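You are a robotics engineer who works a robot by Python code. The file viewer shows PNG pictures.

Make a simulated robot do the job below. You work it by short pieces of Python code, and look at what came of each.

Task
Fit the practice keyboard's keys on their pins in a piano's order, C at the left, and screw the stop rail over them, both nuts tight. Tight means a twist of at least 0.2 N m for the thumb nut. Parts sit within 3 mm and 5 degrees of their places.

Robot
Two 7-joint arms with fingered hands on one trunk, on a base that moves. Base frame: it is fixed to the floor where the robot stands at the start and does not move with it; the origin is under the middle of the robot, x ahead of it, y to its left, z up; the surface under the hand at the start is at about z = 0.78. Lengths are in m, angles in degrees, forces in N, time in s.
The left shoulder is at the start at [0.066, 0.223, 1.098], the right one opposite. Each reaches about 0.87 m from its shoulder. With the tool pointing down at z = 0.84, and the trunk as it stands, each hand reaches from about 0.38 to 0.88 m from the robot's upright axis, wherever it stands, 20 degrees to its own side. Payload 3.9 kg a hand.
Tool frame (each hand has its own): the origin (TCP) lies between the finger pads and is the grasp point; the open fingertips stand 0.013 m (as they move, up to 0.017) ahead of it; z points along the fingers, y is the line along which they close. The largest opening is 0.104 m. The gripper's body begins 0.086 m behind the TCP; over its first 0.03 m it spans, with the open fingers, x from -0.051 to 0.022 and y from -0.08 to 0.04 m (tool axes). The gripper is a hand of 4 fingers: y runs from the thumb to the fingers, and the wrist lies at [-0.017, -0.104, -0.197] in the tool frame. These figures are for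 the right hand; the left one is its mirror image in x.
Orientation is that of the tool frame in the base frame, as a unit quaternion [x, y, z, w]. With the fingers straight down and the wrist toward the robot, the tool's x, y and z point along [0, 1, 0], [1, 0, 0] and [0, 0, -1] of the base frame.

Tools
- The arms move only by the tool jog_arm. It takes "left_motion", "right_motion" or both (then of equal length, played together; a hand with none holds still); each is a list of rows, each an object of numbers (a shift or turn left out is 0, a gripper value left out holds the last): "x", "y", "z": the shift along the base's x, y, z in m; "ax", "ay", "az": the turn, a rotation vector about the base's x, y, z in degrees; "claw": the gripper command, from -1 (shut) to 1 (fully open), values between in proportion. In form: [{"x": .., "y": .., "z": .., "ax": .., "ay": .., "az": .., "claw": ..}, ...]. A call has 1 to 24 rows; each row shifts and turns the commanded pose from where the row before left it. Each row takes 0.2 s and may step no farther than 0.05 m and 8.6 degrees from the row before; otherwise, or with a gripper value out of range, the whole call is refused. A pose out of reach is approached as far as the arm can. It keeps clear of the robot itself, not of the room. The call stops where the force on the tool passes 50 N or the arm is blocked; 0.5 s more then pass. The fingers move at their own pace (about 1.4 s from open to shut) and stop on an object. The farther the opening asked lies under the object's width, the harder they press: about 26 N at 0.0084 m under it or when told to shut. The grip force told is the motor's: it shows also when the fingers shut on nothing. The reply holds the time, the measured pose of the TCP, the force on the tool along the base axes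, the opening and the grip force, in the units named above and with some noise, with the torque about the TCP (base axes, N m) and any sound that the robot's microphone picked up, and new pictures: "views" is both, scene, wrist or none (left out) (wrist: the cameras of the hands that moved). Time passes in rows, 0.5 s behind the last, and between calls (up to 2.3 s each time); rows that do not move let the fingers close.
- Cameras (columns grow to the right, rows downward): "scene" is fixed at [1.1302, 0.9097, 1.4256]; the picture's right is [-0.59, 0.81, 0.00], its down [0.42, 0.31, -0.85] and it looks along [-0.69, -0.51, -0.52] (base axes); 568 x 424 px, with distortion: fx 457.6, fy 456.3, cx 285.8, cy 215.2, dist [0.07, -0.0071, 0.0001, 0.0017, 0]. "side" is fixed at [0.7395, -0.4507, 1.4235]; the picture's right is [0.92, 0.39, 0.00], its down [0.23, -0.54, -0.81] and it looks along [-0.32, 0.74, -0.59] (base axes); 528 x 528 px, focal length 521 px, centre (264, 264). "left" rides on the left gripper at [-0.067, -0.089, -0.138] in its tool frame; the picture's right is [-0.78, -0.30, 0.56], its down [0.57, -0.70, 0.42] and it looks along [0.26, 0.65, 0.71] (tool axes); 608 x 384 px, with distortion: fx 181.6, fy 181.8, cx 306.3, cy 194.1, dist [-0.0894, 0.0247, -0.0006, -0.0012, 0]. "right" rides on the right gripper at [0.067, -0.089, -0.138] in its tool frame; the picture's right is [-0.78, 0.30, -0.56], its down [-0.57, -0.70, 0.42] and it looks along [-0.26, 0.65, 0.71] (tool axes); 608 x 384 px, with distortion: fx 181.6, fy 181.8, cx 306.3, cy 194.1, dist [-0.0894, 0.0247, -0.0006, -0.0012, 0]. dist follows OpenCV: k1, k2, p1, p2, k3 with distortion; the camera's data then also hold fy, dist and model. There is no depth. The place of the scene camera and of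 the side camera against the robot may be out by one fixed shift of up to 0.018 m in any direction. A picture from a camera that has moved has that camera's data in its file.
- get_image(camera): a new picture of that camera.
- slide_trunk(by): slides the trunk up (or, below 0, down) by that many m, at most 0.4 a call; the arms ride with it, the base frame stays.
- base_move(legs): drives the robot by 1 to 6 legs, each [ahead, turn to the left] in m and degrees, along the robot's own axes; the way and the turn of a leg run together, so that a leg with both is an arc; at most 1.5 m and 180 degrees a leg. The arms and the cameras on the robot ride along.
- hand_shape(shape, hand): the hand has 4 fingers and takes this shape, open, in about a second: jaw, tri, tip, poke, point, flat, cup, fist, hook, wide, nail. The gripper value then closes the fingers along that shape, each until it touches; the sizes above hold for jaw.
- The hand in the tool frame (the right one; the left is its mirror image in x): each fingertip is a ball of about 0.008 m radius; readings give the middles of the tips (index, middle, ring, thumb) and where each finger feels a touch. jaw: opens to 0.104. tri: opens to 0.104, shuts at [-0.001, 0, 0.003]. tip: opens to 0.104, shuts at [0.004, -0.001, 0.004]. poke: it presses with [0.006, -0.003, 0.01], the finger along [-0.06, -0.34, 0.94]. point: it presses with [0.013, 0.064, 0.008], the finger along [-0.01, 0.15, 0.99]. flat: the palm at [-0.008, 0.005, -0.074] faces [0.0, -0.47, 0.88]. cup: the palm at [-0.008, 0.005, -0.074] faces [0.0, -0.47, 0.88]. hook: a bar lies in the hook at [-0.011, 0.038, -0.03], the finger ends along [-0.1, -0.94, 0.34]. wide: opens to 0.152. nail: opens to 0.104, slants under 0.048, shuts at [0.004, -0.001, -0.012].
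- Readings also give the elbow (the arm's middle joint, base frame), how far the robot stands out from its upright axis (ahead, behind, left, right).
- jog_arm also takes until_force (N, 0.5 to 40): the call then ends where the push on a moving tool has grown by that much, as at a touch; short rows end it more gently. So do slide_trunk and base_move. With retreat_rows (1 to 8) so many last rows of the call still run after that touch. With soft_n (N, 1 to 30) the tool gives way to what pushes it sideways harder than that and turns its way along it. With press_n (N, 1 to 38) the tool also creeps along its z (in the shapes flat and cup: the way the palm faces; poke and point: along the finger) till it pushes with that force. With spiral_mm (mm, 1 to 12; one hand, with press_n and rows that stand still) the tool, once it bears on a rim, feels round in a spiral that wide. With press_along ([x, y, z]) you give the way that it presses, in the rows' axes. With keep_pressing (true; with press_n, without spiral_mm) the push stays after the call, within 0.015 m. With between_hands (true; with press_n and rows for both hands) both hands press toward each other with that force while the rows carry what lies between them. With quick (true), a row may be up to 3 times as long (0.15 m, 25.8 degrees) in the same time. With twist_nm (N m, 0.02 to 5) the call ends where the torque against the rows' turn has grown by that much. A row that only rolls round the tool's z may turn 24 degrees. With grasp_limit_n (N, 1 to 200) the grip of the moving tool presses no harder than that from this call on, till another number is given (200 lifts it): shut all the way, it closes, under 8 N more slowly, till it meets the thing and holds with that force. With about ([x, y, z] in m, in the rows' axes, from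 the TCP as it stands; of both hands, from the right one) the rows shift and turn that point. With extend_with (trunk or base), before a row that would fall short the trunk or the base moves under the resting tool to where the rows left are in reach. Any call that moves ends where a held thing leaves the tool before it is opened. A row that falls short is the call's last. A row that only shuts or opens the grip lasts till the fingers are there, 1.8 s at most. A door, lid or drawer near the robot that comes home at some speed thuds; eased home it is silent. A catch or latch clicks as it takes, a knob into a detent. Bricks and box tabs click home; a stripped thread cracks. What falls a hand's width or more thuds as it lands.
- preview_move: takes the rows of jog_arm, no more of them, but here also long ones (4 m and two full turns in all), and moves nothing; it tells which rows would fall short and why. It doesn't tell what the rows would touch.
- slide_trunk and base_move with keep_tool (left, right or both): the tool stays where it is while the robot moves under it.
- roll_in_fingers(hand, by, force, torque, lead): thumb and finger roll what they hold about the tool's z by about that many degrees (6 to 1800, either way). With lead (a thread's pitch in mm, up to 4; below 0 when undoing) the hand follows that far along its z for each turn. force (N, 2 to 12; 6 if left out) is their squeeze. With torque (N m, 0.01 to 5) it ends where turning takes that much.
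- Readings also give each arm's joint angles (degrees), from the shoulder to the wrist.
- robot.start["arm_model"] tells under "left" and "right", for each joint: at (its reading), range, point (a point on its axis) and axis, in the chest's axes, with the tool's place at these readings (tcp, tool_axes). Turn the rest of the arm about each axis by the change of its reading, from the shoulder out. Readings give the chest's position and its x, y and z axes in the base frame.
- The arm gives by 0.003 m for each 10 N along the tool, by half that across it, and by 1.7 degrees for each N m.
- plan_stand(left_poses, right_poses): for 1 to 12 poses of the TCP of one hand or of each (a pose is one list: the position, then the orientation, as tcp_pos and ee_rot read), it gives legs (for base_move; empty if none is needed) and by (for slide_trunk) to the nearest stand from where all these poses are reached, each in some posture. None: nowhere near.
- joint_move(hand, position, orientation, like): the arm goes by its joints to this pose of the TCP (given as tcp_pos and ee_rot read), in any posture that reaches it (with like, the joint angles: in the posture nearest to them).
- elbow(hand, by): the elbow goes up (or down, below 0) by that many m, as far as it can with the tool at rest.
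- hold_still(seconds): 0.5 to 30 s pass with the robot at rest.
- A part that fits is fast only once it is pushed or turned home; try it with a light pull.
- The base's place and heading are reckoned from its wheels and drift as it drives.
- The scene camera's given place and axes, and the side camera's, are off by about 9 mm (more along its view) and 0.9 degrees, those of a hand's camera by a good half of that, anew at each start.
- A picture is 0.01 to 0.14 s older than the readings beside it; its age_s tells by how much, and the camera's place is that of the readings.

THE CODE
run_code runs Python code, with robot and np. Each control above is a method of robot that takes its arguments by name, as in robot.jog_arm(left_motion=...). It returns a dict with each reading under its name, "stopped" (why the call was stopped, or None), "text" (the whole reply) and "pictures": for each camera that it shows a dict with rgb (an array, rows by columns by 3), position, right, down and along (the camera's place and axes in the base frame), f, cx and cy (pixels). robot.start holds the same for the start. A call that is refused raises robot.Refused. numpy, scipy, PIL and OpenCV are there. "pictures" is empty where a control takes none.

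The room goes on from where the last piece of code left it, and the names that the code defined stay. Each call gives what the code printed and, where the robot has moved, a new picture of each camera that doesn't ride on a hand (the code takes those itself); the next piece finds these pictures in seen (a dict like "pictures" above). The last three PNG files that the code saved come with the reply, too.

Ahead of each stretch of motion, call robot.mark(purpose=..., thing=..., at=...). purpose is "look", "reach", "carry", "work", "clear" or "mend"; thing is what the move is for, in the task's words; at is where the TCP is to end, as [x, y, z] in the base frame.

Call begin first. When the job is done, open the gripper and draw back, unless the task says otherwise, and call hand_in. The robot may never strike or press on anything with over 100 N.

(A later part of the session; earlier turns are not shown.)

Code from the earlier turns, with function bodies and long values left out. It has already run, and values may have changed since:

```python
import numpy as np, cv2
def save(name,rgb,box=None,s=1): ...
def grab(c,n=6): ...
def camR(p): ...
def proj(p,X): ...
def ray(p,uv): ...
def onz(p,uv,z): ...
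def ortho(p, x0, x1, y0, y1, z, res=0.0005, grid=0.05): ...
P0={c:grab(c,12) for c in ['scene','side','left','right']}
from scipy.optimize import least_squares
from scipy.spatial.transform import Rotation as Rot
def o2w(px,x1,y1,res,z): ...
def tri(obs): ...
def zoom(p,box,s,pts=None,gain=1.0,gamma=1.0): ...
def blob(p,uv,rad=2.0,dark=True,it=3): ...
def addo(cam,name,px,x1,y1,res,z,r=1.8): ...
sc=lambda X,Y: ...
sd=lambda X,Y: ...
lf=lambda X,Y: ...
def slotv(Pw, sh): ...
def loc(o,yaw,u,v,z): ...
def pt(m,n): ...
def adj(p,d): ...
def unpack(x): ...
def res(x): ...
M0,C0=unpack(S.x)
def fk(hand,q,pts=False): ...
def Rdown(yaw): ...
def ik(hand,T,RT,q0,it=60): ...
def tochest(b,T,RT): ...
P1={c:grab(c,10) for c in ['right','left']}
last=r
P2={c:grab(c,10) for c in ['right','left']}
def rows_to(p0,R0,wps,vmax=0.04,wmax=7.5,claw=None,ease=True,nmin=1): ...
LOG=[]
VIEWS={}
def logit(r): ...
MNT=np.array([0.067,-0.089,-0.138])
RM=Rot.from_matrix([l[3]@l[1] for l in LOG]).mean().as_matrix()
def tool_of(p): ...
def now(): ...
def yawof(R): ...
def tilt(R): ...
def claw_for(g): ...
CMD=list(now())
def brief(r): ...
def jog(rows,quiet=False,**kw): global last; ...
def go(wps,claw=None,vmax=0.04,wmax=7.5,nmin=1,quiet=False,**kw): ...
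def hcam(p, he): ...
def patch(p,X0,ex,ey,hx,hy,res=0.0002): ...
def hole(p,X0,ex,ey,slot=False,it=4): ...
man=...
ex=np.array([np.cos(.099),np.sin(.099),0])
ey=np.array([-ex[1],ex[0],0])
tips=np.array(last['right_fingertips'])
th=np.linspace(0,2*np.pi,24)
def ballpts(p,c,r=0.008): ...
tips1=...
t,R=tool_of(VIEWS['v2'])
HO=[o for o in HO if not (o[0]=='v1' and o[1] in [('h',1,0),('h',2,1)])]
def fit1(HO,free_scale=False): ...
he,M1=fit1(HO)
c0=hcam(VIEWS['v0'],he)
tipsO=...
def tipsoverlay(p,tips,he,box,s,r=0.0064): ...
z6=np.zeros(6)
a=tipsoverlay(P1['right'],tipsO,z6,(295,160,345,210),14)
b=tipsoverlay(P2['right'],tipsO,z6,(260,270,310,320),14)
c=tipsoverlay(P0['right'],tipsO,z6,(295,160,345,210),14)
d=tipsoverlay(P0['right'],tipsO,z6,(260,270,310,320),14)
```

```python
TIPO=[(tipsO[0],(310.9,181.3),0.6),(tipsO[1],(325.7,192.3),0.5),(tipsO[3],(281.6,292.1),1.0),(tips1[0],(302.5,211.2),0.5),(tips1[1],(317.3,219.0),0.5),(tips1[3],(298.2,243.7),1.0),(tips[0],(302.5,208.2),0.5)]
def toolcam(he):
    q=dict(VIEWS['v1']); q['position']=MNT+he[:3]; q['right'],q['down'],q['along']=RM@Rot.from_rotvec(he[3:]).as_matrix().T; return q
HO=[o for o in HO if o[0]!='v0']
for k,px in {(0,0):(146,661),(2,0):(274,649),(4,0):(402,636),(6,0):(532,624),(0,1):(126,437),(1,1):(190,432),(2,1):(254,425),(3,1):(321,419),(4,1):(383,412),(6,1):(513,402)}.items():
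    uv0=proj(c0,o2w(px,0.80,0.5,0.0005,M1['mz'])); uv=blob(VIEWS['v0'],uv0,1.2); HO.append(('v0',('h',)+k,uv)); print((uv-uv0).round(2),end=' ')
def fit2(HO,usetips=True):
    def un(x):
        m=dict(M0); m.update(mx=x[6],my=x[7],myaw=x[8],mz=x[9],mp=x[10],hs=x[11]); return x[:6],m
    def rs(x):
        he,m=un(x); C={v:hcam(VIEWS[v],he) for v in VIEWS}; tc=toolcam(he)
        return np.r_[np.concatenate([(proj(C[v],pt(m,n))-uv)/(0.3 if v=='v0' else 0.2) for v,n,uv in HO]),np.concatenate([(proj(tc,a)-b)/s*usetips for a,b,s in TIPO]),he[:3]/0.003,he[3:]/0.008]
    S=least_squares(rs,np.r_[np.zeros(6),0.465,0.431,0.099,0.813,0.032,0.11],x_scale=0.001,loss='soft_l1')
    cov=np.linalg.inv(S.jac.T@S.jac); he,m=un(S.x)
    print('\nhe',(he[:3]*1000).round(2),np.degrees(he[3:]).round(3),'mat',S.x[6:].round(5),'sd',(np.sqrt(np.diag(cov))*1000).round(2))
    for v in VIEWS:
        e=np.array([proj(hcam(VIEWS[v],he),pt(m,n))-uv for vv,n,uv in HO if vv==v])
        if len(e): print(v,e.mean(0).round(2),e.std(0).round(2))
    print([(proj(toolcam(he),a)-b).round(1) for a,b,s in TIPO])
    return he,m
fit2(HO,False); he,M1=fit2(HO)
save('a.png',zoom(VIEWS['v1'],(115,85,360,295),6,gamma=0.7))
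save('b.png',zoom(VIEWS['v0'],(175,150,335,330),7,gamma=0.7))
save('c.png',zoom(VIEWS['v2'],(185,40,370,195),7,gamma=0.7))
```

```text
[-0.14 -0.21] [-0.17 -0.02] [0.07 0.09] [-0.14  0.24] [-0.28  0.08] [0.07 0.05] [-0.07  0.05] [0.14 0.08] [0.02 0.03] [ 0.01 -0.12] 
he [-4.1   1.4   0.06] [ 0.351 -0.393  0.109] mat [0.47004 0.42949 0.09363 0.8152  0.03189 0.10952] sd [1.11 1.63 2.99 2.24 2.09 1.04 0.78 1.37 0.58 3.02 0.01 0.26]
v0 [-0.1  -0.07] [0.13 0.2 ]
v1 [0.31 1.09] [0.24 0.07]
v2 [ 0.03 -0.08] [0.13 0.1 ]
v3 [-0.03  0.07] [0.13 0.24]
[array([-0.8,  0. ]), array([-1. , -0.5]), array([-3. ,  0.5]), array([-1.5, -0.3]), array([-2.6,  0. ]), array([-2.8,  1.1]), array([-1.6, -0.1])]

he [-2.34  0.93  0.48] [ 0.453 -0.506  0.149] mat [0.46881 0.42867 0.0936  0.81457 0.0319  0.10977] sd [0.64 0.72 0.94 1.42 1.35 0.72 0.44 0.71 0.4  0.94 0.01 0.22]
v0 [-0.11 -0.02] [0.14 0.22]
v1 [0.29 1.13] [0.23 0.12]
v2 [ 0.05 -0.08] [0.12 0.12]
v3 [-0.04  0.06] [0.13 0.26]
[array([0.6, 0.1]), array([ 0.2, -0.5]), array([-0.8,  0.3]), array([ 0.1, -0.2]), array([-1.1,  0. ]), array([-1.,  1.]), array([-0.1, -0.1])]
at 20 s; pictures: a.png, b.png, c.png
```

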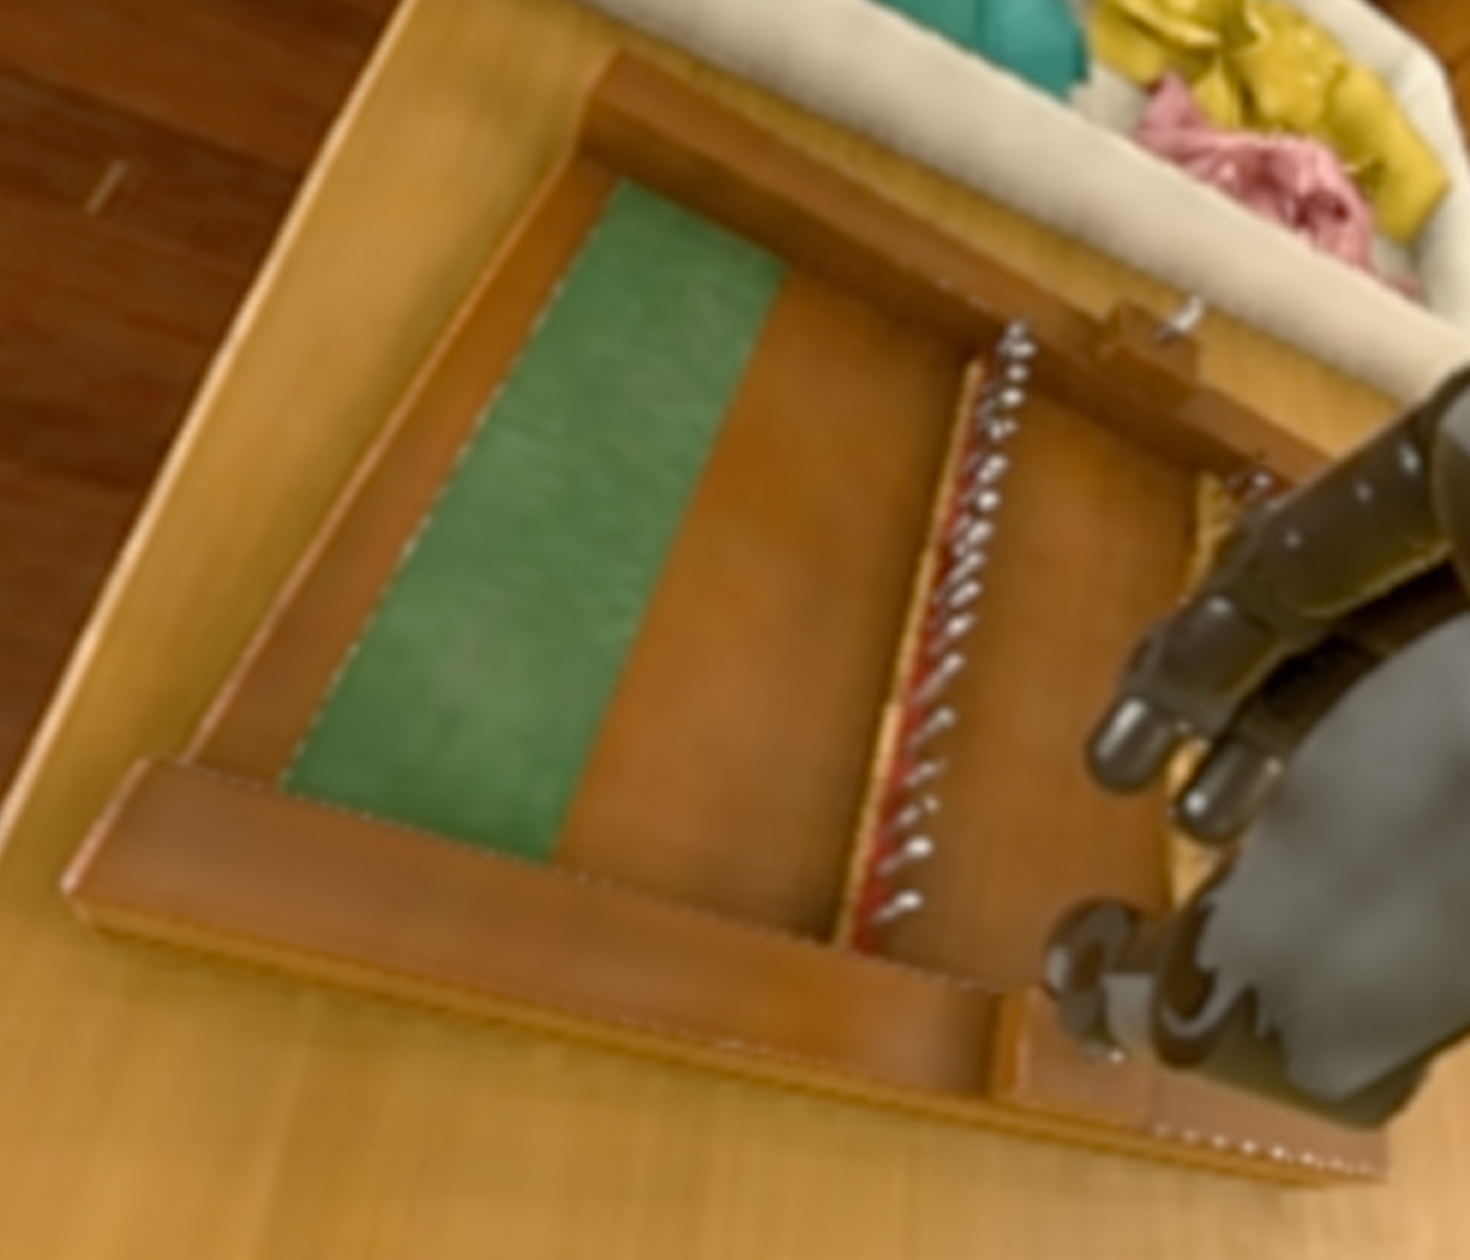

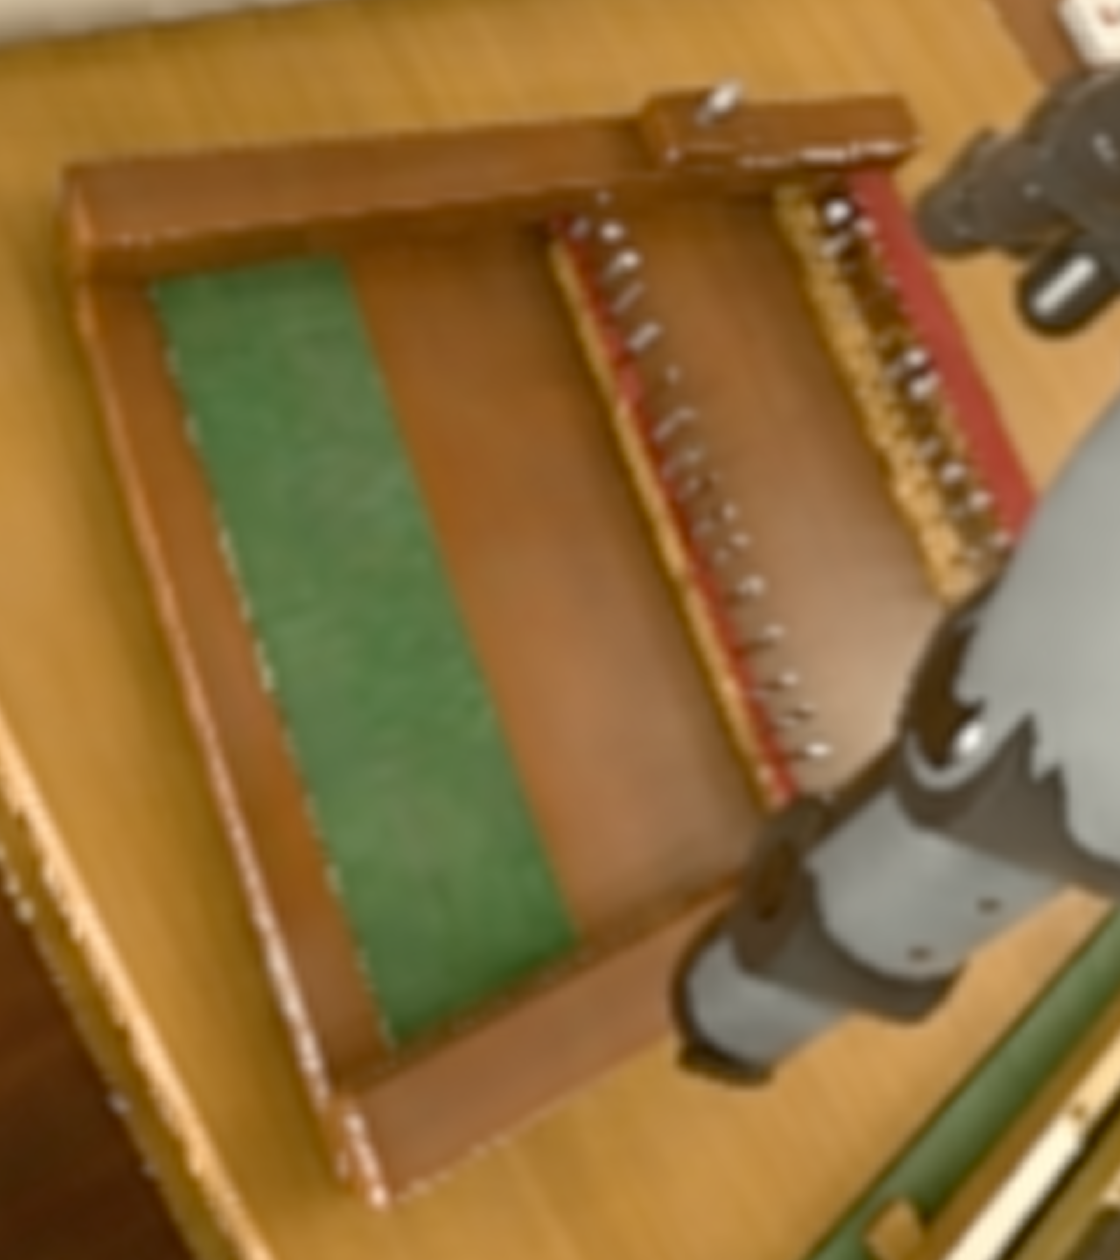

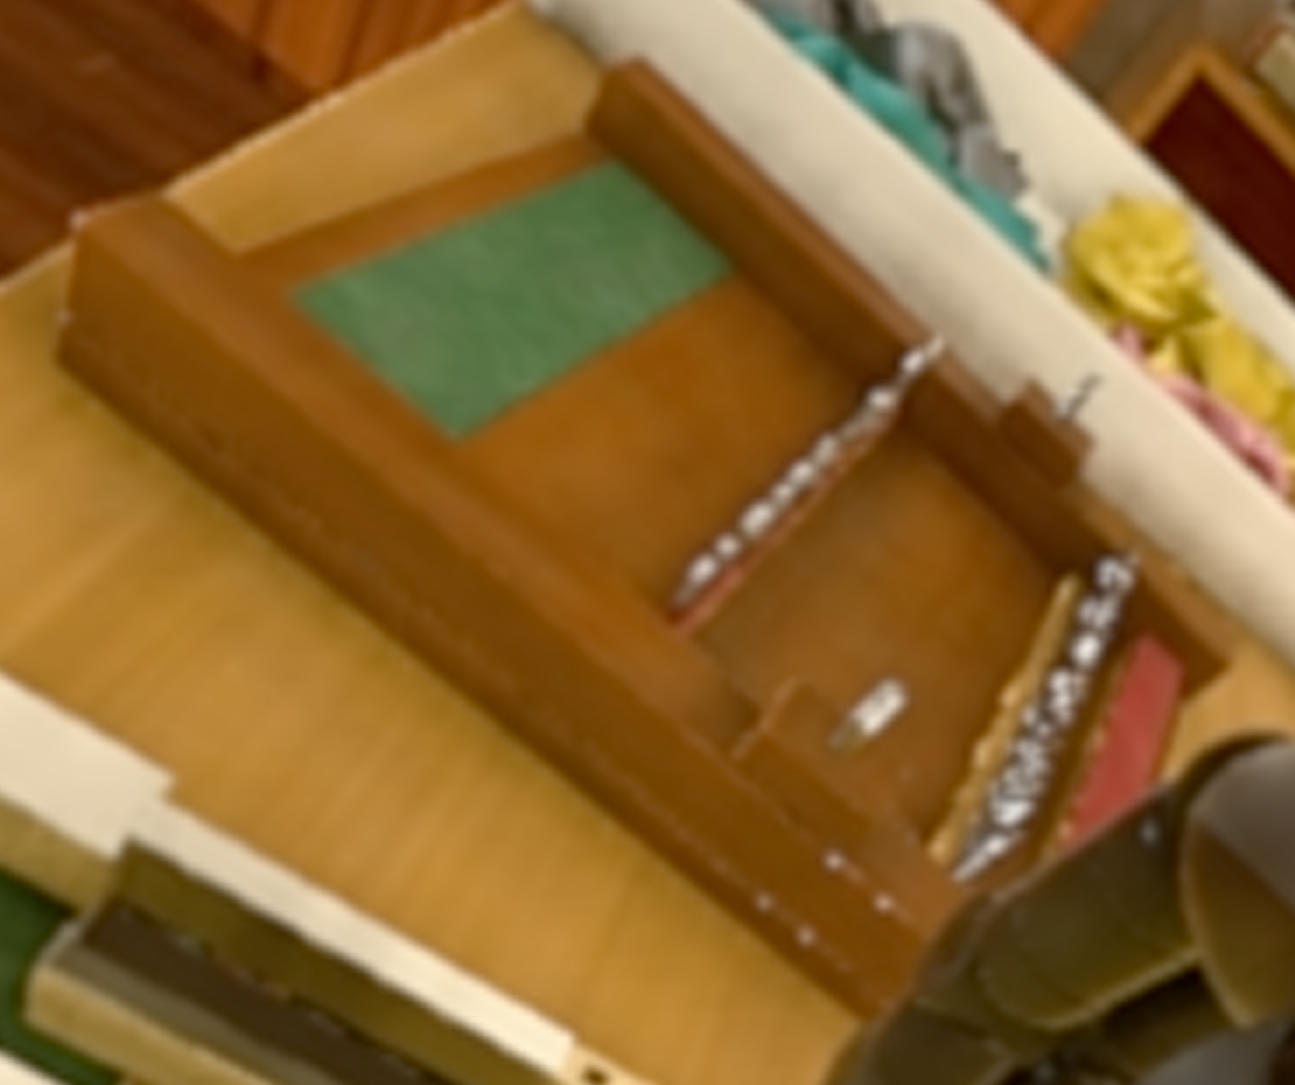

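```python
MY=np.degrees(M1['myaw'])
def matpos(k,u,dz=0,v=0): return loc((M1['mx'],M1['my']),M1['myaw'],u,-k*M1['mp']+v,M1['mz']+dz)
rows=rows_to(CMD[0],CMD[1],[(matpos(16,0.04,0.026),Rdown(90+MY)),(matpos(16,0.04,-0.004),Rdown(90+MY))],vmax=0.02)
print(robot.preview_move(right_motion=rows)['text'])
print(last['right_elbow'],last['chest position'])
```

```text
every row is in reach
right fingertips at the last pose, as now bent (base frame): [[0.545, -0.057, 0.807], [0.565, -0.056, 0.807], [0.585, -0.053, 0.81], [0.558, -0.096, 0.809]]
[0.2637, -0.0417, 1.2284] [-0.0718, 0.3095, 1.0961]
at 20 s; pictures: scene, side
```

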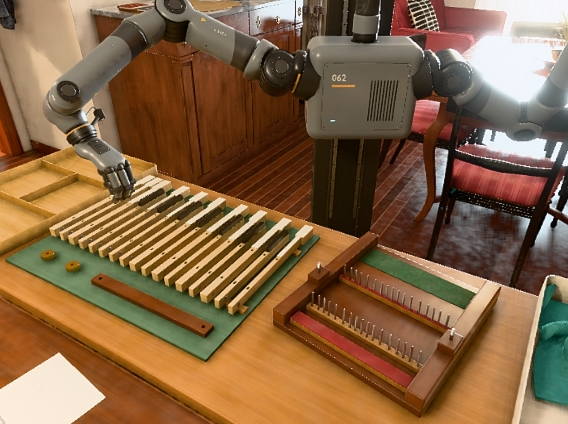

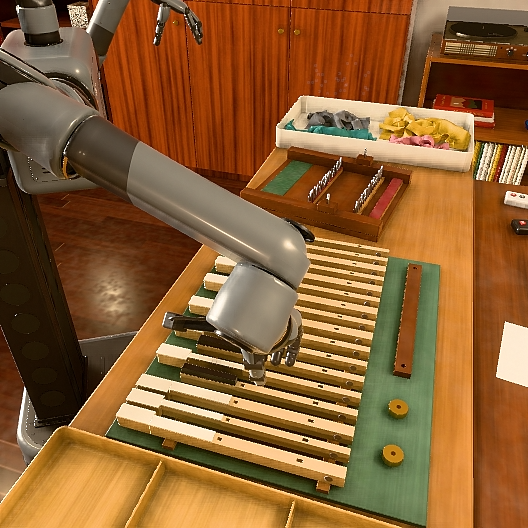

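```python
def go(wps,claw=None,vmax=0.04,wmax=7.5,nmin=1,quiet=False,still=0,**kw):
    wps=[(np.array(p,float),Rdown(R) if np.isscalar(R) else R) for p,R in wps]
    rows=rows_to(CMD[0],CMD[1],wps,vmax,wmax,claw,nmin=nmin)+[dict(x=0.0)]*still
    return jog(rows,quiet,**kw)
robot.mark(purpose='reach',thing='key E (rightmost on the mat)',at=[float(v) for v in matpos(16,0.04,-0.003)])
r=go([(matpos(16,0.04,0.045,0.02),90+MY),(matpos(16,0.04,0.024),90+MY)],claw=claw_for(0.0195),vmax=0.025,still=2)
VIEWS['v4']=grab('right',10); print(VIEWS['v4']['sd'])
c=hcam(VIEWS['v4'],he)
save('a.png',zoom(c,(60,90,400,330),4.3,[proj(c,matpos(k,u)) for k in range(8,17) for u in (0,0.11)]))
```

```text
t 21.3 tcp [ 0.5547 -0.0753  0.838 ] yaw 95.31 tilt [-0.19  0.19] | cmd-meas [ 1.6 -0.4  0.6] F [-0.1, -0.1, -0.6] T [0.03, 0.01, -0.01] gap 0.0197 grip 0.1 stop None
   right_mean force: [0.29, -0.21, -0.18]
   right_fingertips: [[0.009, 0.0179, 0.0044], [-0.011, 0.0178, 0.0032], [-0.0306, 0.0185, -0.0006], [0.0002, -0.0189, 0.0027]]
   right_joint angles: [61.7, 111.5, -103.8, 61.7, 164.4, -81.6, -116.9]
   right joints allow a turn about the tool's z of: [90.0, -80.0]
3.7044992446899414
at 21 s; pictures: scene, side, a.png
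```

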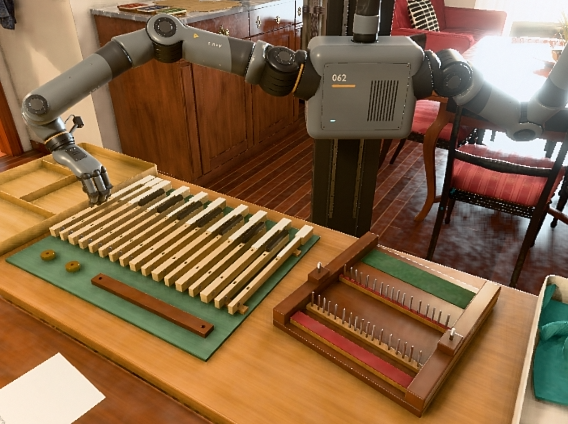

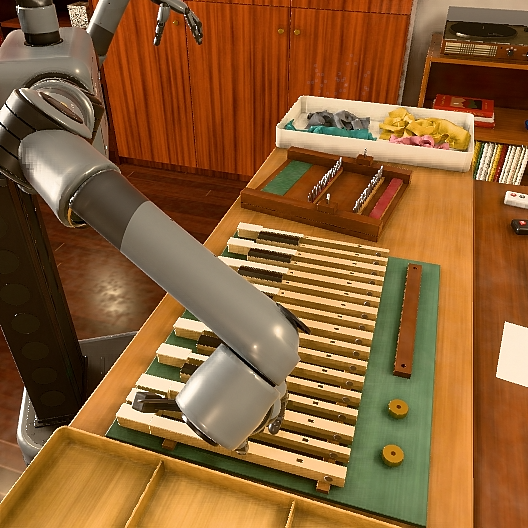

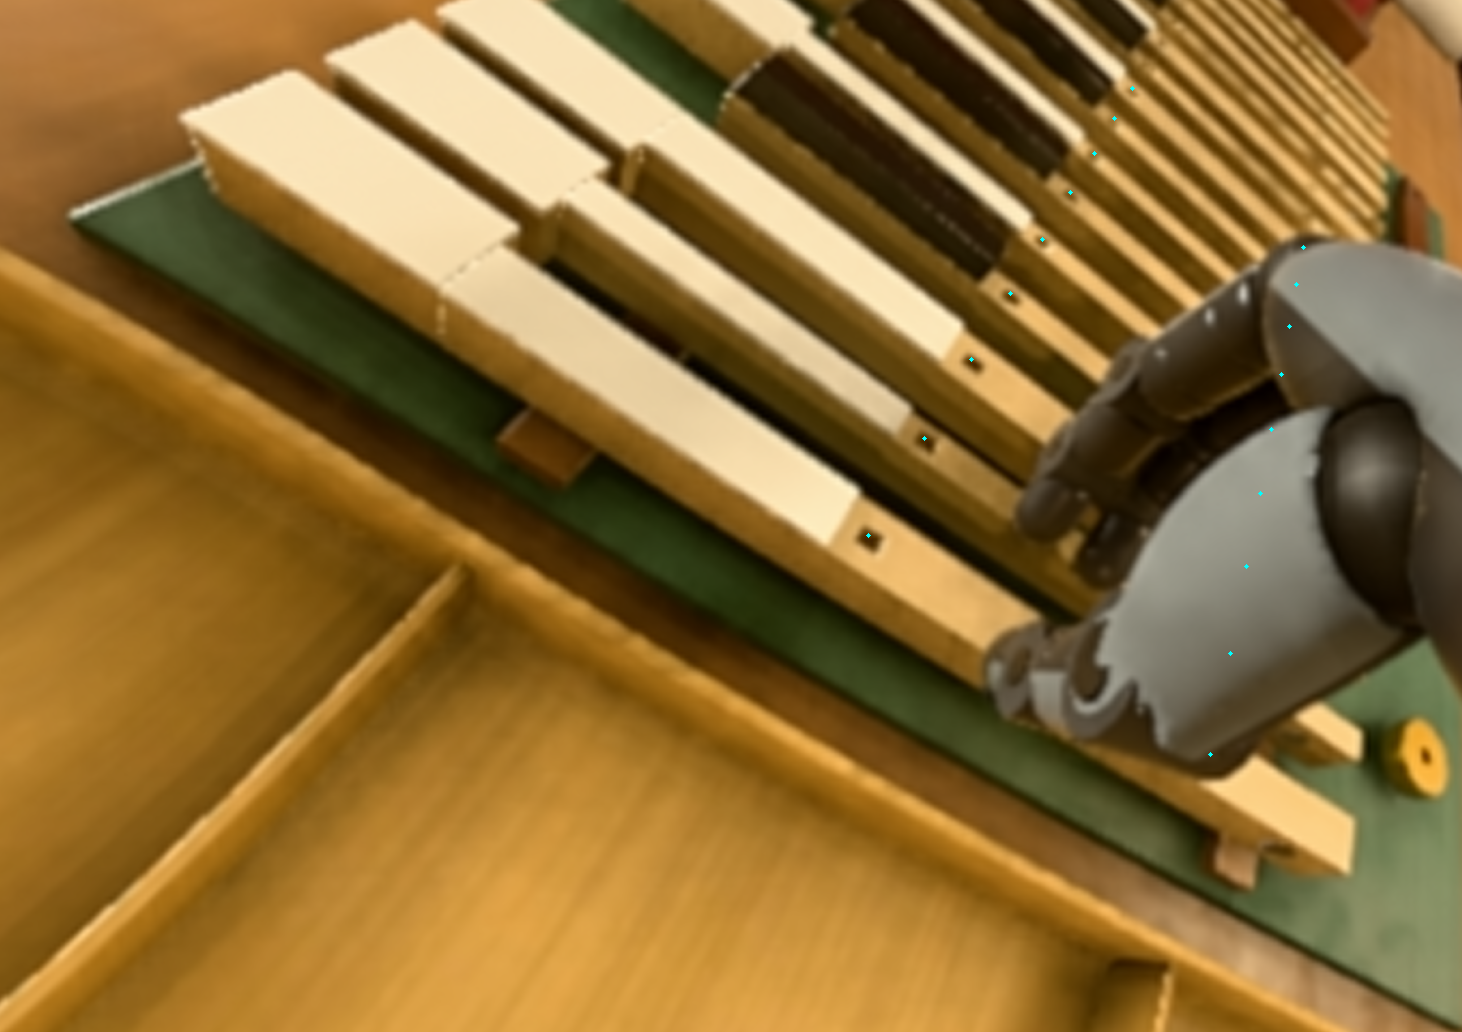

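```python
HANDPOLY=np.array([(281,250),(283,238),(291,231),(291,205),(299,194),(315,168),(348,143),(362,140),(420,152),(480,175),(608,160),(608,384),(450,384),(385,262),(352,273),(335,274),(312,266),(290,262)],np.float32)
def inhand(uv): return cv2.pointPolygonTest(HANDPOLY,(float(uv[0]),float(uv[1])),True)>-2
def find_edge(p,A,B,rng=2.5,minc=10,pol=None):
    """A,B: 3D ends of a short piece; returns image point on the edge, normal, contrast"""
    ts=np.linspace(0,1,9); uv=proj(p,A+np.outer(ts,B-A)); d=uv[-1]-uv[0]; L=np.linalg.norm(d)
    H,W=p['rgb'].shape[:2]
    if L<1 or uv.min()<4 or uv[:,0].max()>W-5 or uv[:,1].max()>H-5: return None
    n=np.array([-d[1],d[0]])/L; s=np.arange(-rng-1,rng+1.001,0.125)
    G=uv[:,None,:]+s[None,:,None]*n
    pr=cv2.remap(np.asarray(p['rgb'],np.float32),G[...,0].astype(np.float32),G[...,1].astype(np.float32),cv2.INTER_CUBIC).mean(0)
    g=(pr[8:]-pr[:-8]); sc_=s[4:-4]
    if pol is None: m=np.linalg.norm(g,axis=1)
    else:
        # pol: (3D point on the side where the colour mix is higher, colour mix)
        sg=np.sign((proj(p,pol[0])-uv[4])@n); m=sg*(g@np.array(pol[1],float))
    ok=np.abs(sc_)<=rng; i=np.argmax(np.where(ok,m,-1e9))
    if m[i]<minc or abs(sc_[i])>rng-0.1: return None
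    w=np.clip(m-0.6*m[i],0,None); j0=i; j1=i
    while j0>0 and w[j0-1]>0: j0-=1
    while j1<len(w)-1 and w[j1+1]>0: j1+=1
    o=(w[j0:j1+1]*sc_[j0:j1+1]).sum()/w[j0:j1+1].sum()
    return uv[4]+o*n,n,m[i]
KG=dict(wW=0.0165,wN=0.0105,wB=0.011,wH=0.0225,uF=-0.152,uH=-0.100,uR=0.170,h=0.022,uP=-0.007,uBF=-0.095,zP=0.0,hs=0.110)
TYPES='DbEbCbEbCbDbDbCDE'
def kdims(G,ty):
    w={'C':G['wW'],'E':G['wW'],'D':G['wN'],'b':G['wB']}[ty]
    off={'C':-(G['wH']-w)/2,'E':(G['wH']-w)/2,'D':0,'b':0}[ty]
    return w,off
LUM=(0.3,0.5,0.5)
def key_edges(G,ty,bottom=True):
    """list of (tag, A, B, inward vector or None) in the key frame"""
    w,off=kdims(G,ty); E=[]; V=np.array
    def add(tag,A,B,inw,n):
        A=V(A,float);B=V(B,float)
        for i in range(n): E.append((tag,A+(B-A)*i/n,A+(B-A)*(i+1)/n,None if inw is None else V(inw,float)))
    for s,nm in [(1,'L'),(-1,'R')]:
        add('wood'+nm,(0.006,s*w/2,0),(G['uR']-0.003,s*w/2,0),(0,-s,0),16)
        if ty!='b':
            add('tail'+nm,(G['uH']+0.005,s*w/2,G['zP']),(G['uP']-0.003,s*w/2,G['zP']),(0,-s,0),9)
            add('head'+nm,(G['uF']+0.003,off+s*G['wH']/2,G['zP']),(G['uH']-0.003,off+s*G['wH']/2,G['zP']),(0,-s,0),5)
    add('rear',(G['uR'],-w/2+0.002,0),(G['uR'],w/2-0.002,0),(-1,0,0),1)
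    if ty!='b':
        add('front',(G['uF'],off-G['wH']/2+0.003,G['zP']),(G['uF'],off+G['wH']/2-0.003,G['zP']),(1,0,0),2)
        add('plate',(G['uP'],-w/2+0.002,G['zP']),(G['uP'],w/2-0.002,G['zP']),(-1,0,0),1)
    else:
        add('bside',(G['uBF']+0.004,-w/2,0),(G['uP']-0.004,-w/2,0),(0,0,-1),8)
    if bottom:
        u0=G['uBF']+0.004 if ty=='b' else G['uH']+0.012
        add('bot',(u0,-w/2,-G['h']),(G['uR']-0.003,-w/2,-G['h']),None,22)
        if ty!='b': add('both',(G['uF']+0.005,off-G['wH']/2,-G['h']),(G['uH']-0.003,off-G['wH']/2,-G['h']),None,4)
    return E
def detect_key(p,G,ty,T,R,bottom=True,rng=2.5,hand=True,skip=()):
    out=[]
    for i,(tag,A,B,inw) in enumerate(key_edges(G,ty,bottom)):
        if tag in skip: continue
        a=T+R@A;b=T+R@B
        if hand and (inhand(proj(p,a)) or inhand(proj(p,b))): continue
        e=find_edge(p,a,b,rng,12 if inw is None else 15,None if inw is None else ((a+b)/2+R@inw*0.003,LUM))
        if e is not None:
            sg=0 if inw is None or tag=='plate' else np.sign((proj(p,(a+b)/2+R@inw*0.003)-proj(p,(a+b)/2))@e[1])
            out.append((i,tag,e[0],e[1],sg))
    return out
def edge_res(p,E,T,R,obs,bias=0):
    if not obs: return np.zeros(0)
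    mid=np.array([(E[o[0]][1]+E[o[0]][2])/2 for o in obs])@R.T+T
    uv=proj(p,mid); return np.array([(u-o[2])@o[3]-bias*o[4] for u,o in zip(uv,obs)])
Rz=lambda a:Rot.from_euler('z',a).as_matrix()
sets=[('v2',[2,3,4,5,6]),('v3',[12,13,14,15,16]),('v4',[14,15,16]),('v1',[0])]
GK=list(KG); G=dict(KG); dv={v:np.zeros(6) for v,_ in sets}; bias=0.1
for it in range(3):
    OB=[]
    for v,ks in sets:
        c=adj(hcam(VIEWS[v],he),dv[v])
        for k in ks:
            T=matpos(k,0); R=Rz(M1['myaw']); bot=(v,k) in [('v4',16),('v3',14),('v2',2),('v2',3),('v3',13)]
            ob=detect_key(c,G,TYPES[k],T,R,bot,3.0 if it==0 else 1.6)
            hs_=[]
            for j in (0,1):
                X=matpos(k,j*G['hs']); u0=proj(c,X)
                if not inhand(u0) and 8<u0[1]<376: hs_.append((j,hole(c,X,ex,ey,j==1)[0]))
            OB.append((v,k,bot,ob,hs_))
    def un(x):
        G=dict(zip(GK,x)); return G,{v:x[len(GK)+1+6*i:len(GK)+7+6*i] for i,(v,_) in enumerate(sets)},x[len(GK)]
    def rs(x):
        G,dv,bias=un(x); r=[]; C={v:adj(hcam(VIEWS[v],he),dv[v]) for v in dv}
        for v,k,bot,ob,hs_ in OB:
            r.append(edge_res(C[v],key_edges(G,TYPES[k],bot),matpos(k,0),Rz(M1['myaw']),ob,bias)/0.2)
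            for j,uv in hs_: r.append((proj(C[v],matpos(k,j*G['hs']))-uv)/0.15)
        r.append((x[:len(GK)]-np.array([KG[k] for k in GK]))/0.005)
        for v in dv: r+= [dv[v][:3]/0.001,dv[v][3:]/0.002]
        return np.concatenate(r)
    S=least_squares(rs,np.r_[[G[k] for k in GK],bias,np.concatenate([dv[v] for v,_ in sets])],x_scale=0.001,loss='soft_l1')
    G,dv,bias=un(S.x); print({k:round(1000*a,2) for k,a in G.items()},round(bias,2),np.median(np.abs(S.fun))*0.2)
for v in dv: print(v,(dv[v][:3]*1000).round(2),np.degrees(dv[v][3:]).round(2))
for v,k,bot,ob,hs_ in OB:
    r_=edge_res(adj(hcam(VIEWS[v],he),dv[v]),key_edges(G,TYPES[k],bot),matpos(k,0),Rz(M1['myaw']),ob,bias)
    print(v,k,TYPES[k],{t:round(float(np.median([a for a,o in zip(r_,ob) if o[1]==t])),2) for t in dict.fromkeys(o[1] for o in ob)})
save('a.png',zoom(VIEWS['v4'],(60,90,400,330),4.3,[o[2] for v,k,bot,ob,hs_ in OB if v=='v4' for o in ob]+list(HANDPOLY)))
```

```text
{'wW': np.float64(16.02), 'wN': np.float64(9.85), 'wB': np.float64(10.56), 'wH': np.float64(22.08), 'uF': np.float64(-150.07), 'uH': np.float64(-102.39), 'uR': np.float64(168.93), 'h': np.float64(20.44), 'uP': np.float64(-7.67), 'uBF': np.float64(-94.95), 'zP': np.float64(1.83), 'hs': np.float64(109.48)} 0.32 0.06694377030782284
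{'wW': np.float64(16.02), 'wN': np.float64(9.85), 'wB': np.float64(10.58), 'wH': np.float64(22.08), 'uF': np.float64(-150.07), 'uH': np.float64(-98.67), 'uR': np.float64(168.98), 'h': np.float64(20.48), 'uP': np.float64(-7.69), 'uBF': np.float64(-95.0), 'zP': np.float64(1.81), 'hs': np.float64(109.49)} 0.32 0.06717363135012977
{'wW': np.float64(16.02), 'wN': np.float64(9.85), 'wB': np.float64(10.58), 'wH': np.float64(22.07), 'uF': np.float64(-150.06), 'uH': np.float64(-100.89), 'uR': np.float64(168.99), 'h': np.float64(20.47), 'uP': np.float64(-7.69), 'uBF': np.float64(-95.01), 'zP': np.float64(1.8), 'hs': np.float64(109.5)} 0.32 0.06674352655465143
v2 [ 0.06 -0.9  -0.3 ] [0.23 0.01 0.07]
v3 [ 0.19 -0.57 -0.86] [ 0.14 -0.01  0.14]
v4 [-0.45  0.12 -0.01] [0.1  0.01 0.15]
v1 [-0.42 -0.89  0.54] [-0.05 -0.04 -0.04]
v2 2 E {'woodL': 0.05, 'tailL': 0.05, 'headL': 0.0, 'woodR': 0.05, 'tailR': 0.02, 'headR': -0.18, 'front': -0.02, 'plate': 0.09, 'bot': -0.03, 'both': 0.02}
v2 3 b {'woodL': -0.05, 'woodR': 0.08, 'rear': -0.08, 'bside': 0.06, 'bot': -0.11}
v2 4 C {'woodL': 0.0, 'tailL': 0.04, 'headL': -0.0, 'woodR': -0.07, 'tailR': 0.05, 'headR': -0.34, 'rear': 0.03, 'front': -0.02, 'plate': 0.1}
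v2 5 b {'woodL': 0.06, 'woodR': 0.04, 'rear': -0.06}
v2 6 E {'woodL': -0.04, 'tailL': -0.01, 'headL': -0.05, 'woodR': -0.04, 'tailR': 0.06, 'plate': -0.04}
v3 12 D {'woodL': -0.05, 'tailL': 0.07, 'headL': -0.11, 'woodR': 0.02, 'tailR': 0.06, 'headR': -0.21, 'front': 0.11, 'plate': 0.21}
v3 13 b {'woodL': 0.0, 'woodR': -0.04, 'rear': 0.15, 'bside': 0.04, 'bot': -0.04}
v3 14 C {'woodL': -0.08, 'tailL': 0.05, 'headL': -0.05, 'woodR': 0.01, 'tailR': -0.01, 'headR': 0.1, 'rear': 0.08, 'front': 0.09, 'plate': 0.14, 'bot': 0.07, 'both': -1.36}
v3 15 D {'woodL': -0.03, 'tailL': 0.1, 'headL': -0.05, 'woodR': 0.06, 'tailR': -0.06, 'headR': 0.23, 'rear': 0.11, 'front': -0.19, 'plate': -0.14}
v3 16 E {'woodL': -0.03, 'tailL': 0.06, 'headL': 0.03, 'woodR': -0.03, 'tailR': -0.07, 'headR': 0.02, 'rear': -0.09, 'plate': -0.19}
v4 14 C {'woodL': -0.05, 'tailL': 0.02, 'headL': -0.06, 'woodR': 0.01, 'tailR': -0.09, 'headR': 0.05, 'front': 0.08, 'plate': 0.02}
v4 15 D {'woodL': -0.11, 'tailL': -0.01, 'headL': 0.03, 'woodR': 0.04, 'tailR': -0.09, 'headR': 0.12, 'front': 0.06, 'plate': 0.01}
v4 16 E {'woodL': 0.04, 'tailL': 0.13, 'headL': 0.02, 'woodR': 0.09, 'tailR': -0.06, 'headR': -0.11, 'rear': -0.11, 'front': -0.07, 'plate': -0.02, 'bot': -0.05, 'both': 0.14}
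v1 0 D {'woodL': -0.06, 'tailL': 0.03, 'headL': 0.03, 'woodR': 0.07, 'tailR': -0.06, 'rear': -0.01, 'plate': -0.07}
at 21 s; pictures: a.png
```

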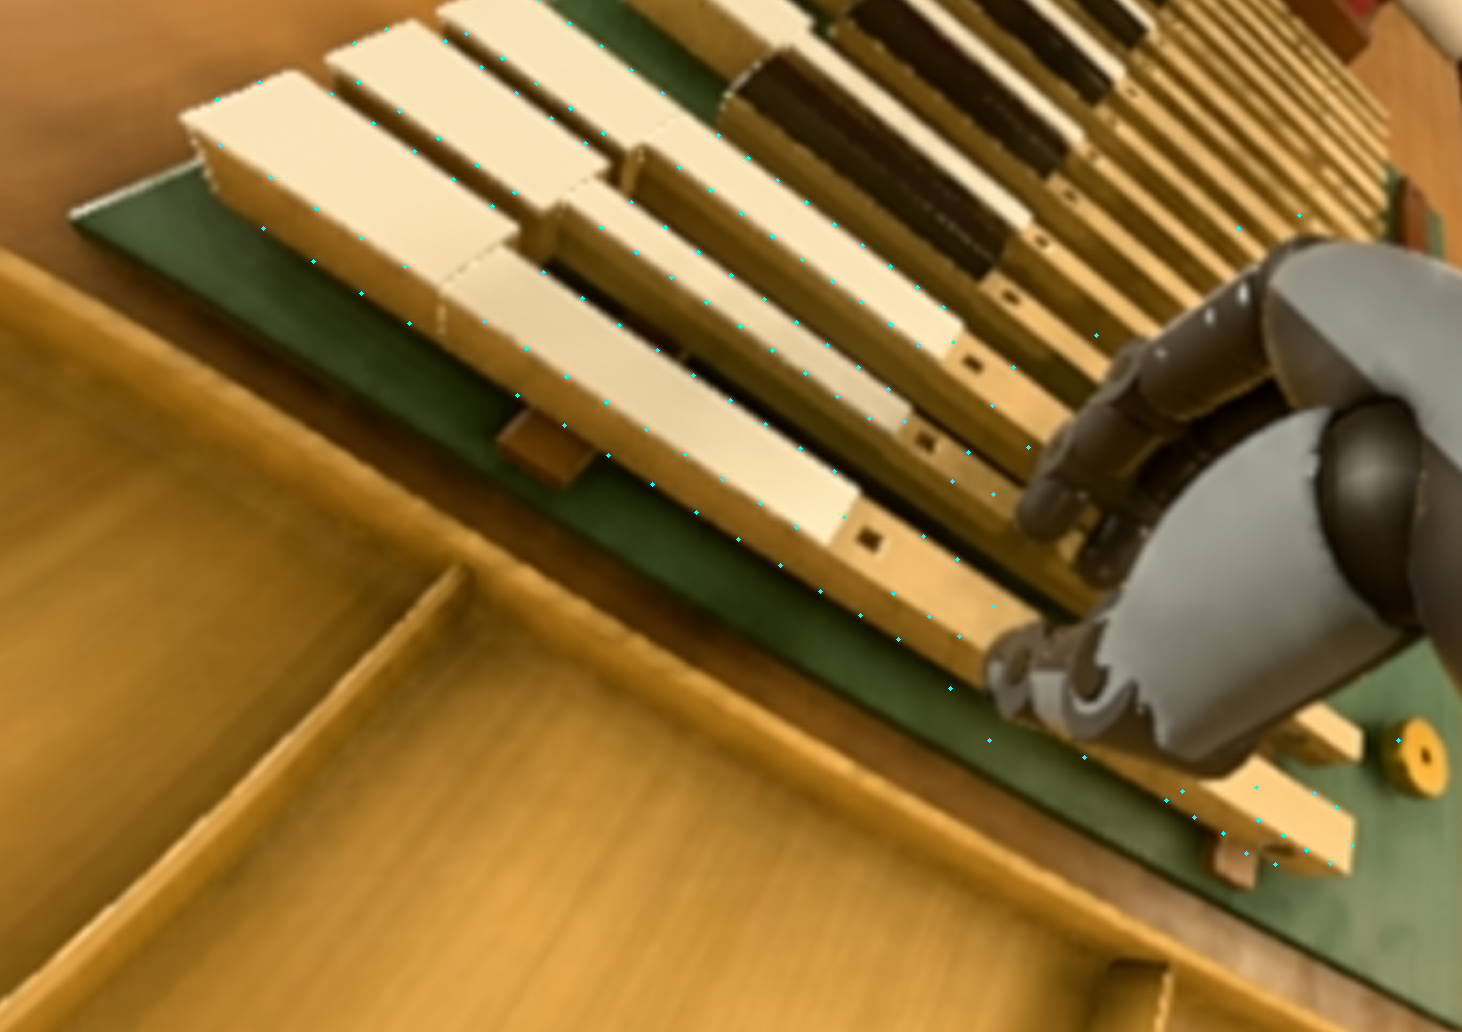

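```python
SC=1.004
G={k:float(v*SC) for k,v in G.items()}; G['hs']=0.110; G['uH']=-0.100; G['uBF']=-0.095; BIAS=0.32
def fit_key(c,ty,T0,R0,sig_r=(3,3,3),sig_t=0.005,bottom=True,rngs=(4,2,1.5),skip=(),verbose=True,usehole=True):
    x=np.zeros(6); E=key_edges(G,ty,bottom)
    un=lambda x:(T0+R0@x[:3],R0@Rot.from_rotvec(x[3:]).as_matrix())
    for it,rng in enumerate(rngs):
        T,R=un(x); ob=detect_key(c,G,ty,T,R,bottom,rng,skip=tuple(skip)+(('bot','both','bside') if it==0 and len(rngs)>2 else ()))
        hs_=[]
        if usehole and it>0:
            for j in (0,1):
                X=T+R[:,0]*j*G['hs']; u0=proj(c,X)
                if cv2.pointPolygonTest(HANDPOLY,(float(u0[0]),float(u0[1])),True)<-7 and 8<u0[1]<376: hs_.append((j,hole(c,X,R[:,0],R[:,1],j==1)[0]))
        def rs(x):
            T,R=un(x)
            return np.concatenate([edge_res(c,E,T,R,ob,BIAS)/0.15]+[(proj(c,T+R[:,0]*j*G['hs'])-uv)/0.2 for j,uv in hs_]+[x[:3]/sig_t,x[3:]/np.radians(sig_r)])
        S=least_squares(rs,x,x_scale=0.001,loss='soft_l1' if it==0 else 'cauchy'); x=S.x
    T,R=un(x); r_=edge_res(c,E,T,R,ob,BIAS)
    if verbose:
        sdv=np.sqrt(np.diag(np.linalg.inv(S.jac.T@S.jac)))
        print('  fit n',len(ob),'med',np.median(np.abs(r_)).round(2),'sd mm',(sdv[:3]*1000).round(2),'deg',np.degrees(sdv[3:]).round(2),{t:(sum(o[1]==t for o in ob),round(float(np.median([a for a,o in zip(r_,ob) if o[1]==t])),2)) for t in dict.fromkeys(o[1] for o in ob)},[(proj(c,T+R[:,0]*j*G['hs'])-uv).round(2) for j,uv in hs_])
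    return T,R,ob
def rpy(R): return Rot.from_matrix(R).as_euler('ZYX',degrees=True)[::-1]
for v,ks in [('v4',[16,15,14]),('v3',[16,15,14,13]),('v2',[2,3,4,5])]:
  for k in ks:
    T,R,ob=fit_key(hcam(VIEWS[v],he),TYPES[k],matpos(k,0),Rz(M1['myaw']),bottom=(k==16 and v=='v4'))
    print(v,k,((T-matpos(k,0))*1000).round(2),rpy(R).round(2))
```

```text
fit n 61 med 0.08 sd mm [0.12 0.08 0.14] deg [0.21 0.07 0.04] {'woodL': (4, 0.02), 'tailL': (9, 0.16), 'headL': (5, -0.0), 'woodR': (6, 0.09), 'tailR': (9, -0.05), 'headR': (5, -0.1), 'rear': (1, 0.05), 'front': (2, -0.03), 'plate': (1, 0.03), 'bot': (15, -0.09), 'both': (4, 0.08)} [array([ 0.06, -0.06])]
v4 16 [ 0.82 -0.14 -0.7 ] [ 0.05 -0.04  5.2 ]
  fit n 33 med 0.05 sd mm [0.28 1.4  1.87] deg [0.42 0.82 0.61] {'woodL': (1, -0.04), 'tailL': (9, 0.04), 'headL': (5, -0.02), 'woodR': (1, 0.15), 'tailR': (9, -0.07), 'headR': (5, 0.06), 'front': (2, 0.0), 'plate': (1, -0.07)} [array([0.05, 0.19])]
v4 15 [ 0.75 -0.75  0.05] [-0.16 -0.39  4.85]
  fit n 33 med 0.04 sd mm [0.25 1.58 1.67] deg [0.41 0.74 0.7 ] {'woodL': (1, -0.06), 'tailL': (9, 0.03), 'headL': (5, -0.01), 'woodR': (1, 0.08), 'tailR': (9, -0.04), 'headR': (5, 0.11), 'front': (2, 0.0), 'plate': (1, 0.05)} [array([-0.04, -0.25])]
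v4 14 [ 0.94 -1.33  0.66] [-0.22 -0.63  4.64]
  fit n 59 med 0.05 sd mm [0.14 0.03 0.43] deg [1.79 0.15 0.03] {'woodL': (16, -0.02), 'tailL': (9, 0.03), 'headL': (5, 0.01), 'woodR': (16, 0.02), 'tailR': (9, -0.02), 'headR': (2, 0.08), 'rear': (1, -0.04), 'plate': (1, -0.06)} [array([0.07, 0.06]), array([0.07, 0.01])]
v3 16 [-0.05  0.01  0.61] [-1.47  0.2   5.23]
  fit n 64 med 0.06 sd mm [0.11 0.04 0.15] deg [0.91 0.08 0.02] {'woodL': (16, 0.0), 'tailL': (9, 0.07), 'headL': (5, -0.06), 'woodR': (16, 0.03), 'tailR': (9, -0.14), 'headR': (5, 0.09), 'rear': (1, 0.02), 'front': (2, 0.05), 'plate': (1, 0.02)} [array([-0.06, -0.03]), array([-0.05, -0.06])]
v3 15 [ 0.12  0.23 -0.18] [-1.2   0.08  5.22]
  fit n 62 med 0.04 sd mm [0.13 0.06 0.15] deg [0.48 0.09 0.03] {'woodL': (14, -0.03), 'tailL': (9, 0.07), 'headL': (5, -0.04), 'woodR': (16, 0.01), 'tailR': (9, -0.06), 'headR': (5, 0.01), 'rear': (1, -0.04), 'front': (2, 0.0), 'plate': (1, 0.04)} [array([-0.09, -0.06]), array([0.06, 0.04])]
v3 14 [-0.06  0.31 -0.18] [-0.57  0.04  5.21]
  fit n 18 med 0.03 sd mm [0.61 1.7  3.41] deg [1.94 1.   0.48] {'woodL': (3, -0.01), 'woodR': (6, -0.01), 'rear': (1, -0.0), 'bside': (8, 0.03)} [array([-0.07,  0.25])]
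v3 13 [-0.59  0.2   0.23] [-0.04  0.02  5.16]
  fit n 39 med 0.05 sd mm [0.3  0.55 1.41] deg [0.67 0.74 0.29] {'woodL': (3, -0.03), 'tailL': (9, 0.03), 'headL': (5, -0.01), 'woodR': (5, 0.01), 'tailR': (9, 0.03), 'headR': (5, -0.17), 'front': (2, -0.01), 'plate': (1, 0.04)} [array([-0.02, -0.11])]
v2 2 [ 0.07 -0.    0.07] [-0.24 -0.58  5.11]
  fit n 41 med 0.05 sd mm [0.71 0.63 2.59] deg [2.08 0.69 0.18] {'woodL': (16, -0.02), 'woodR': (16, 0.04), 'rear': (1, -0.03), 'bside': (8, -0.06)} [array([-0.05,  0.11]), array([ 0.1 , -0.05])]
v2 3 [ 0.16  0.39 -1.44] [-1.84 -0.27  5.21]
  fit n 64 med 0.07 sd mm [0.13 0.03 0.17] deg [1.25 0.1  0.02] {'woodL': (16, 0.01), 'tailL': (9, 0.05), 'headL': (5, -0.01), 'woodR': (16, -0.06), 'tailR': (9, 0.04), 'headR': (5, -0.35), 'rear': (1, 0.01), 'front': (2, -0.05), 'plate': (1, 0.07)} [array([ 0.02, -0.05]), array([ 0.03, -0.07])]
v2 4 [ 0.18  0.07 -0.69] [0.07 0.01 5.28]
  fit n 33 med 0.06 sd mm [0.44 0.09 1.62] deg [2.97 0.45 0.05] {'woodL': (16, -0.01), 'woodR': (16, -0.01), 'rear': (1, -0.04)} [array([-0.04,  0.03]), array([0.11, 0.07])]
v2 5 [-0.25  0.09  0.95] [-0.23  0.36  5.23]
at 21 s; pictures: none, as the robot has not moved
```

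```python
def aim(pT,RT):
    """commanded pose that makes the measured pose (pT,RT), using the present offset"""
    p,R=now(); return np.array(pT)+(CMD[0]-p), CMD[1]@R.T@RT
T,R,ob=fit_key(hcam(VIEWS['v4'],he),'E',matpos(16,0),Rz(M1['myaw']))
pT=T+R@np.array([0.040,-0.0004,-0.0035])
print(pT)
r=go([aim(pT,Rdown(90+rpy(R)[2]))],vmax=0.005,until_force=3,still=1)
VIEWS['v5']=grab('right',8); c=hcam(VIEWS['v5'],he)
T,R,ob=fit_key(c,'E',T,R); t,Rt=now()
def inhandpose(T,R,t,Rt):
    Rk=Rt@np.array([[-1,0,0],[0,1,0],[0,0,-1.]]) # hand axes named like the key's
    return Rk.T@(T-t),Rk.T@R
a,b=inhandpose(T,R,t,Rt); print('key',T.round(4),rpy(R).round(2),'in hand',(a*1000).round(2),rpy(b).round(2))
save('a.png',zoom(c,(60,90,400,330),4.3,[o[2] for o in ob]))
```

```text
fit n 61 med 0.08 sd mm [0.12 0.08 0.14] deg [0.21 0.07 0.04] {'woodL': (4, 0.02), 'tailL': (9, 0.16), 'headL': (5, -0.0), 'woodR': (6, 0.09), 'tailR': (9, -0.05), 'headR': (5, -0.1), 'rear': (1, 0.05), 'front': (2, -0.03), 'plate': (1, 0.03), 'bot': (15, -0.09), 'both': (4, 0.08)} [array([ 0.06, -0.06])]
[ 0.55720616 -0.07641242  0.81040316]
t 22.3 tcp [ 0.5548 -0.0742  0.8313] yaw 95.37 tilt [-0.39  0.21] | cmd-meas [  4.1  -2.7 -20.4] F [0.6, -0.3, 0.8] T [0.03, 0.01, -0.01] gap 0.0197 grip 0.0 stop None
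   right_fingertips: [[0.009, 0.0179, 0.0044], [-0.011, 0.0178, 0.0032], [-0.0306, 0.0185, -0.0006], [0.0002, -0.0189, 0.0027]]
   right_joint angles: [63.8, 110.8, -107.0, 61.5, 165.0, -80.8, -117.7]
   right hand out of reach, approached as far as the arm can: row 3 (row 3: joint 5 at its end (1 is at the shoulder); short by 0.007 m and 0.0 degrees)
   right joints allow a turn about the tool's z of: [80.0, -80.0]
  fit n 59 med 0.1 sd mm [0.14 0.08 0.14] deg [0.23 0.07 0.05] {'woodL': (3, -0.07), 'tailL': (9, 0.14), 'headL': (5, 0.02), 'woodR': (6, 0.09), 'tailR': (9, -0.1), 'headR': (5, -0.14), 'rear': (1, 0.03), 'front': (2, -0.06), 'plate': (1, -0.04), 'bot': (14, -0.11), 'both': (4, 0.12)} [array([0.15, 0.14])]
key [ 0.5179 -0.079   0.815 ] [0.01 0.03 5.26] in hand [-37.09  -1.29 -16.49] [ 0.37 -0.22 -0.12]
at 22 s; pictures: scene, side, a.png
```

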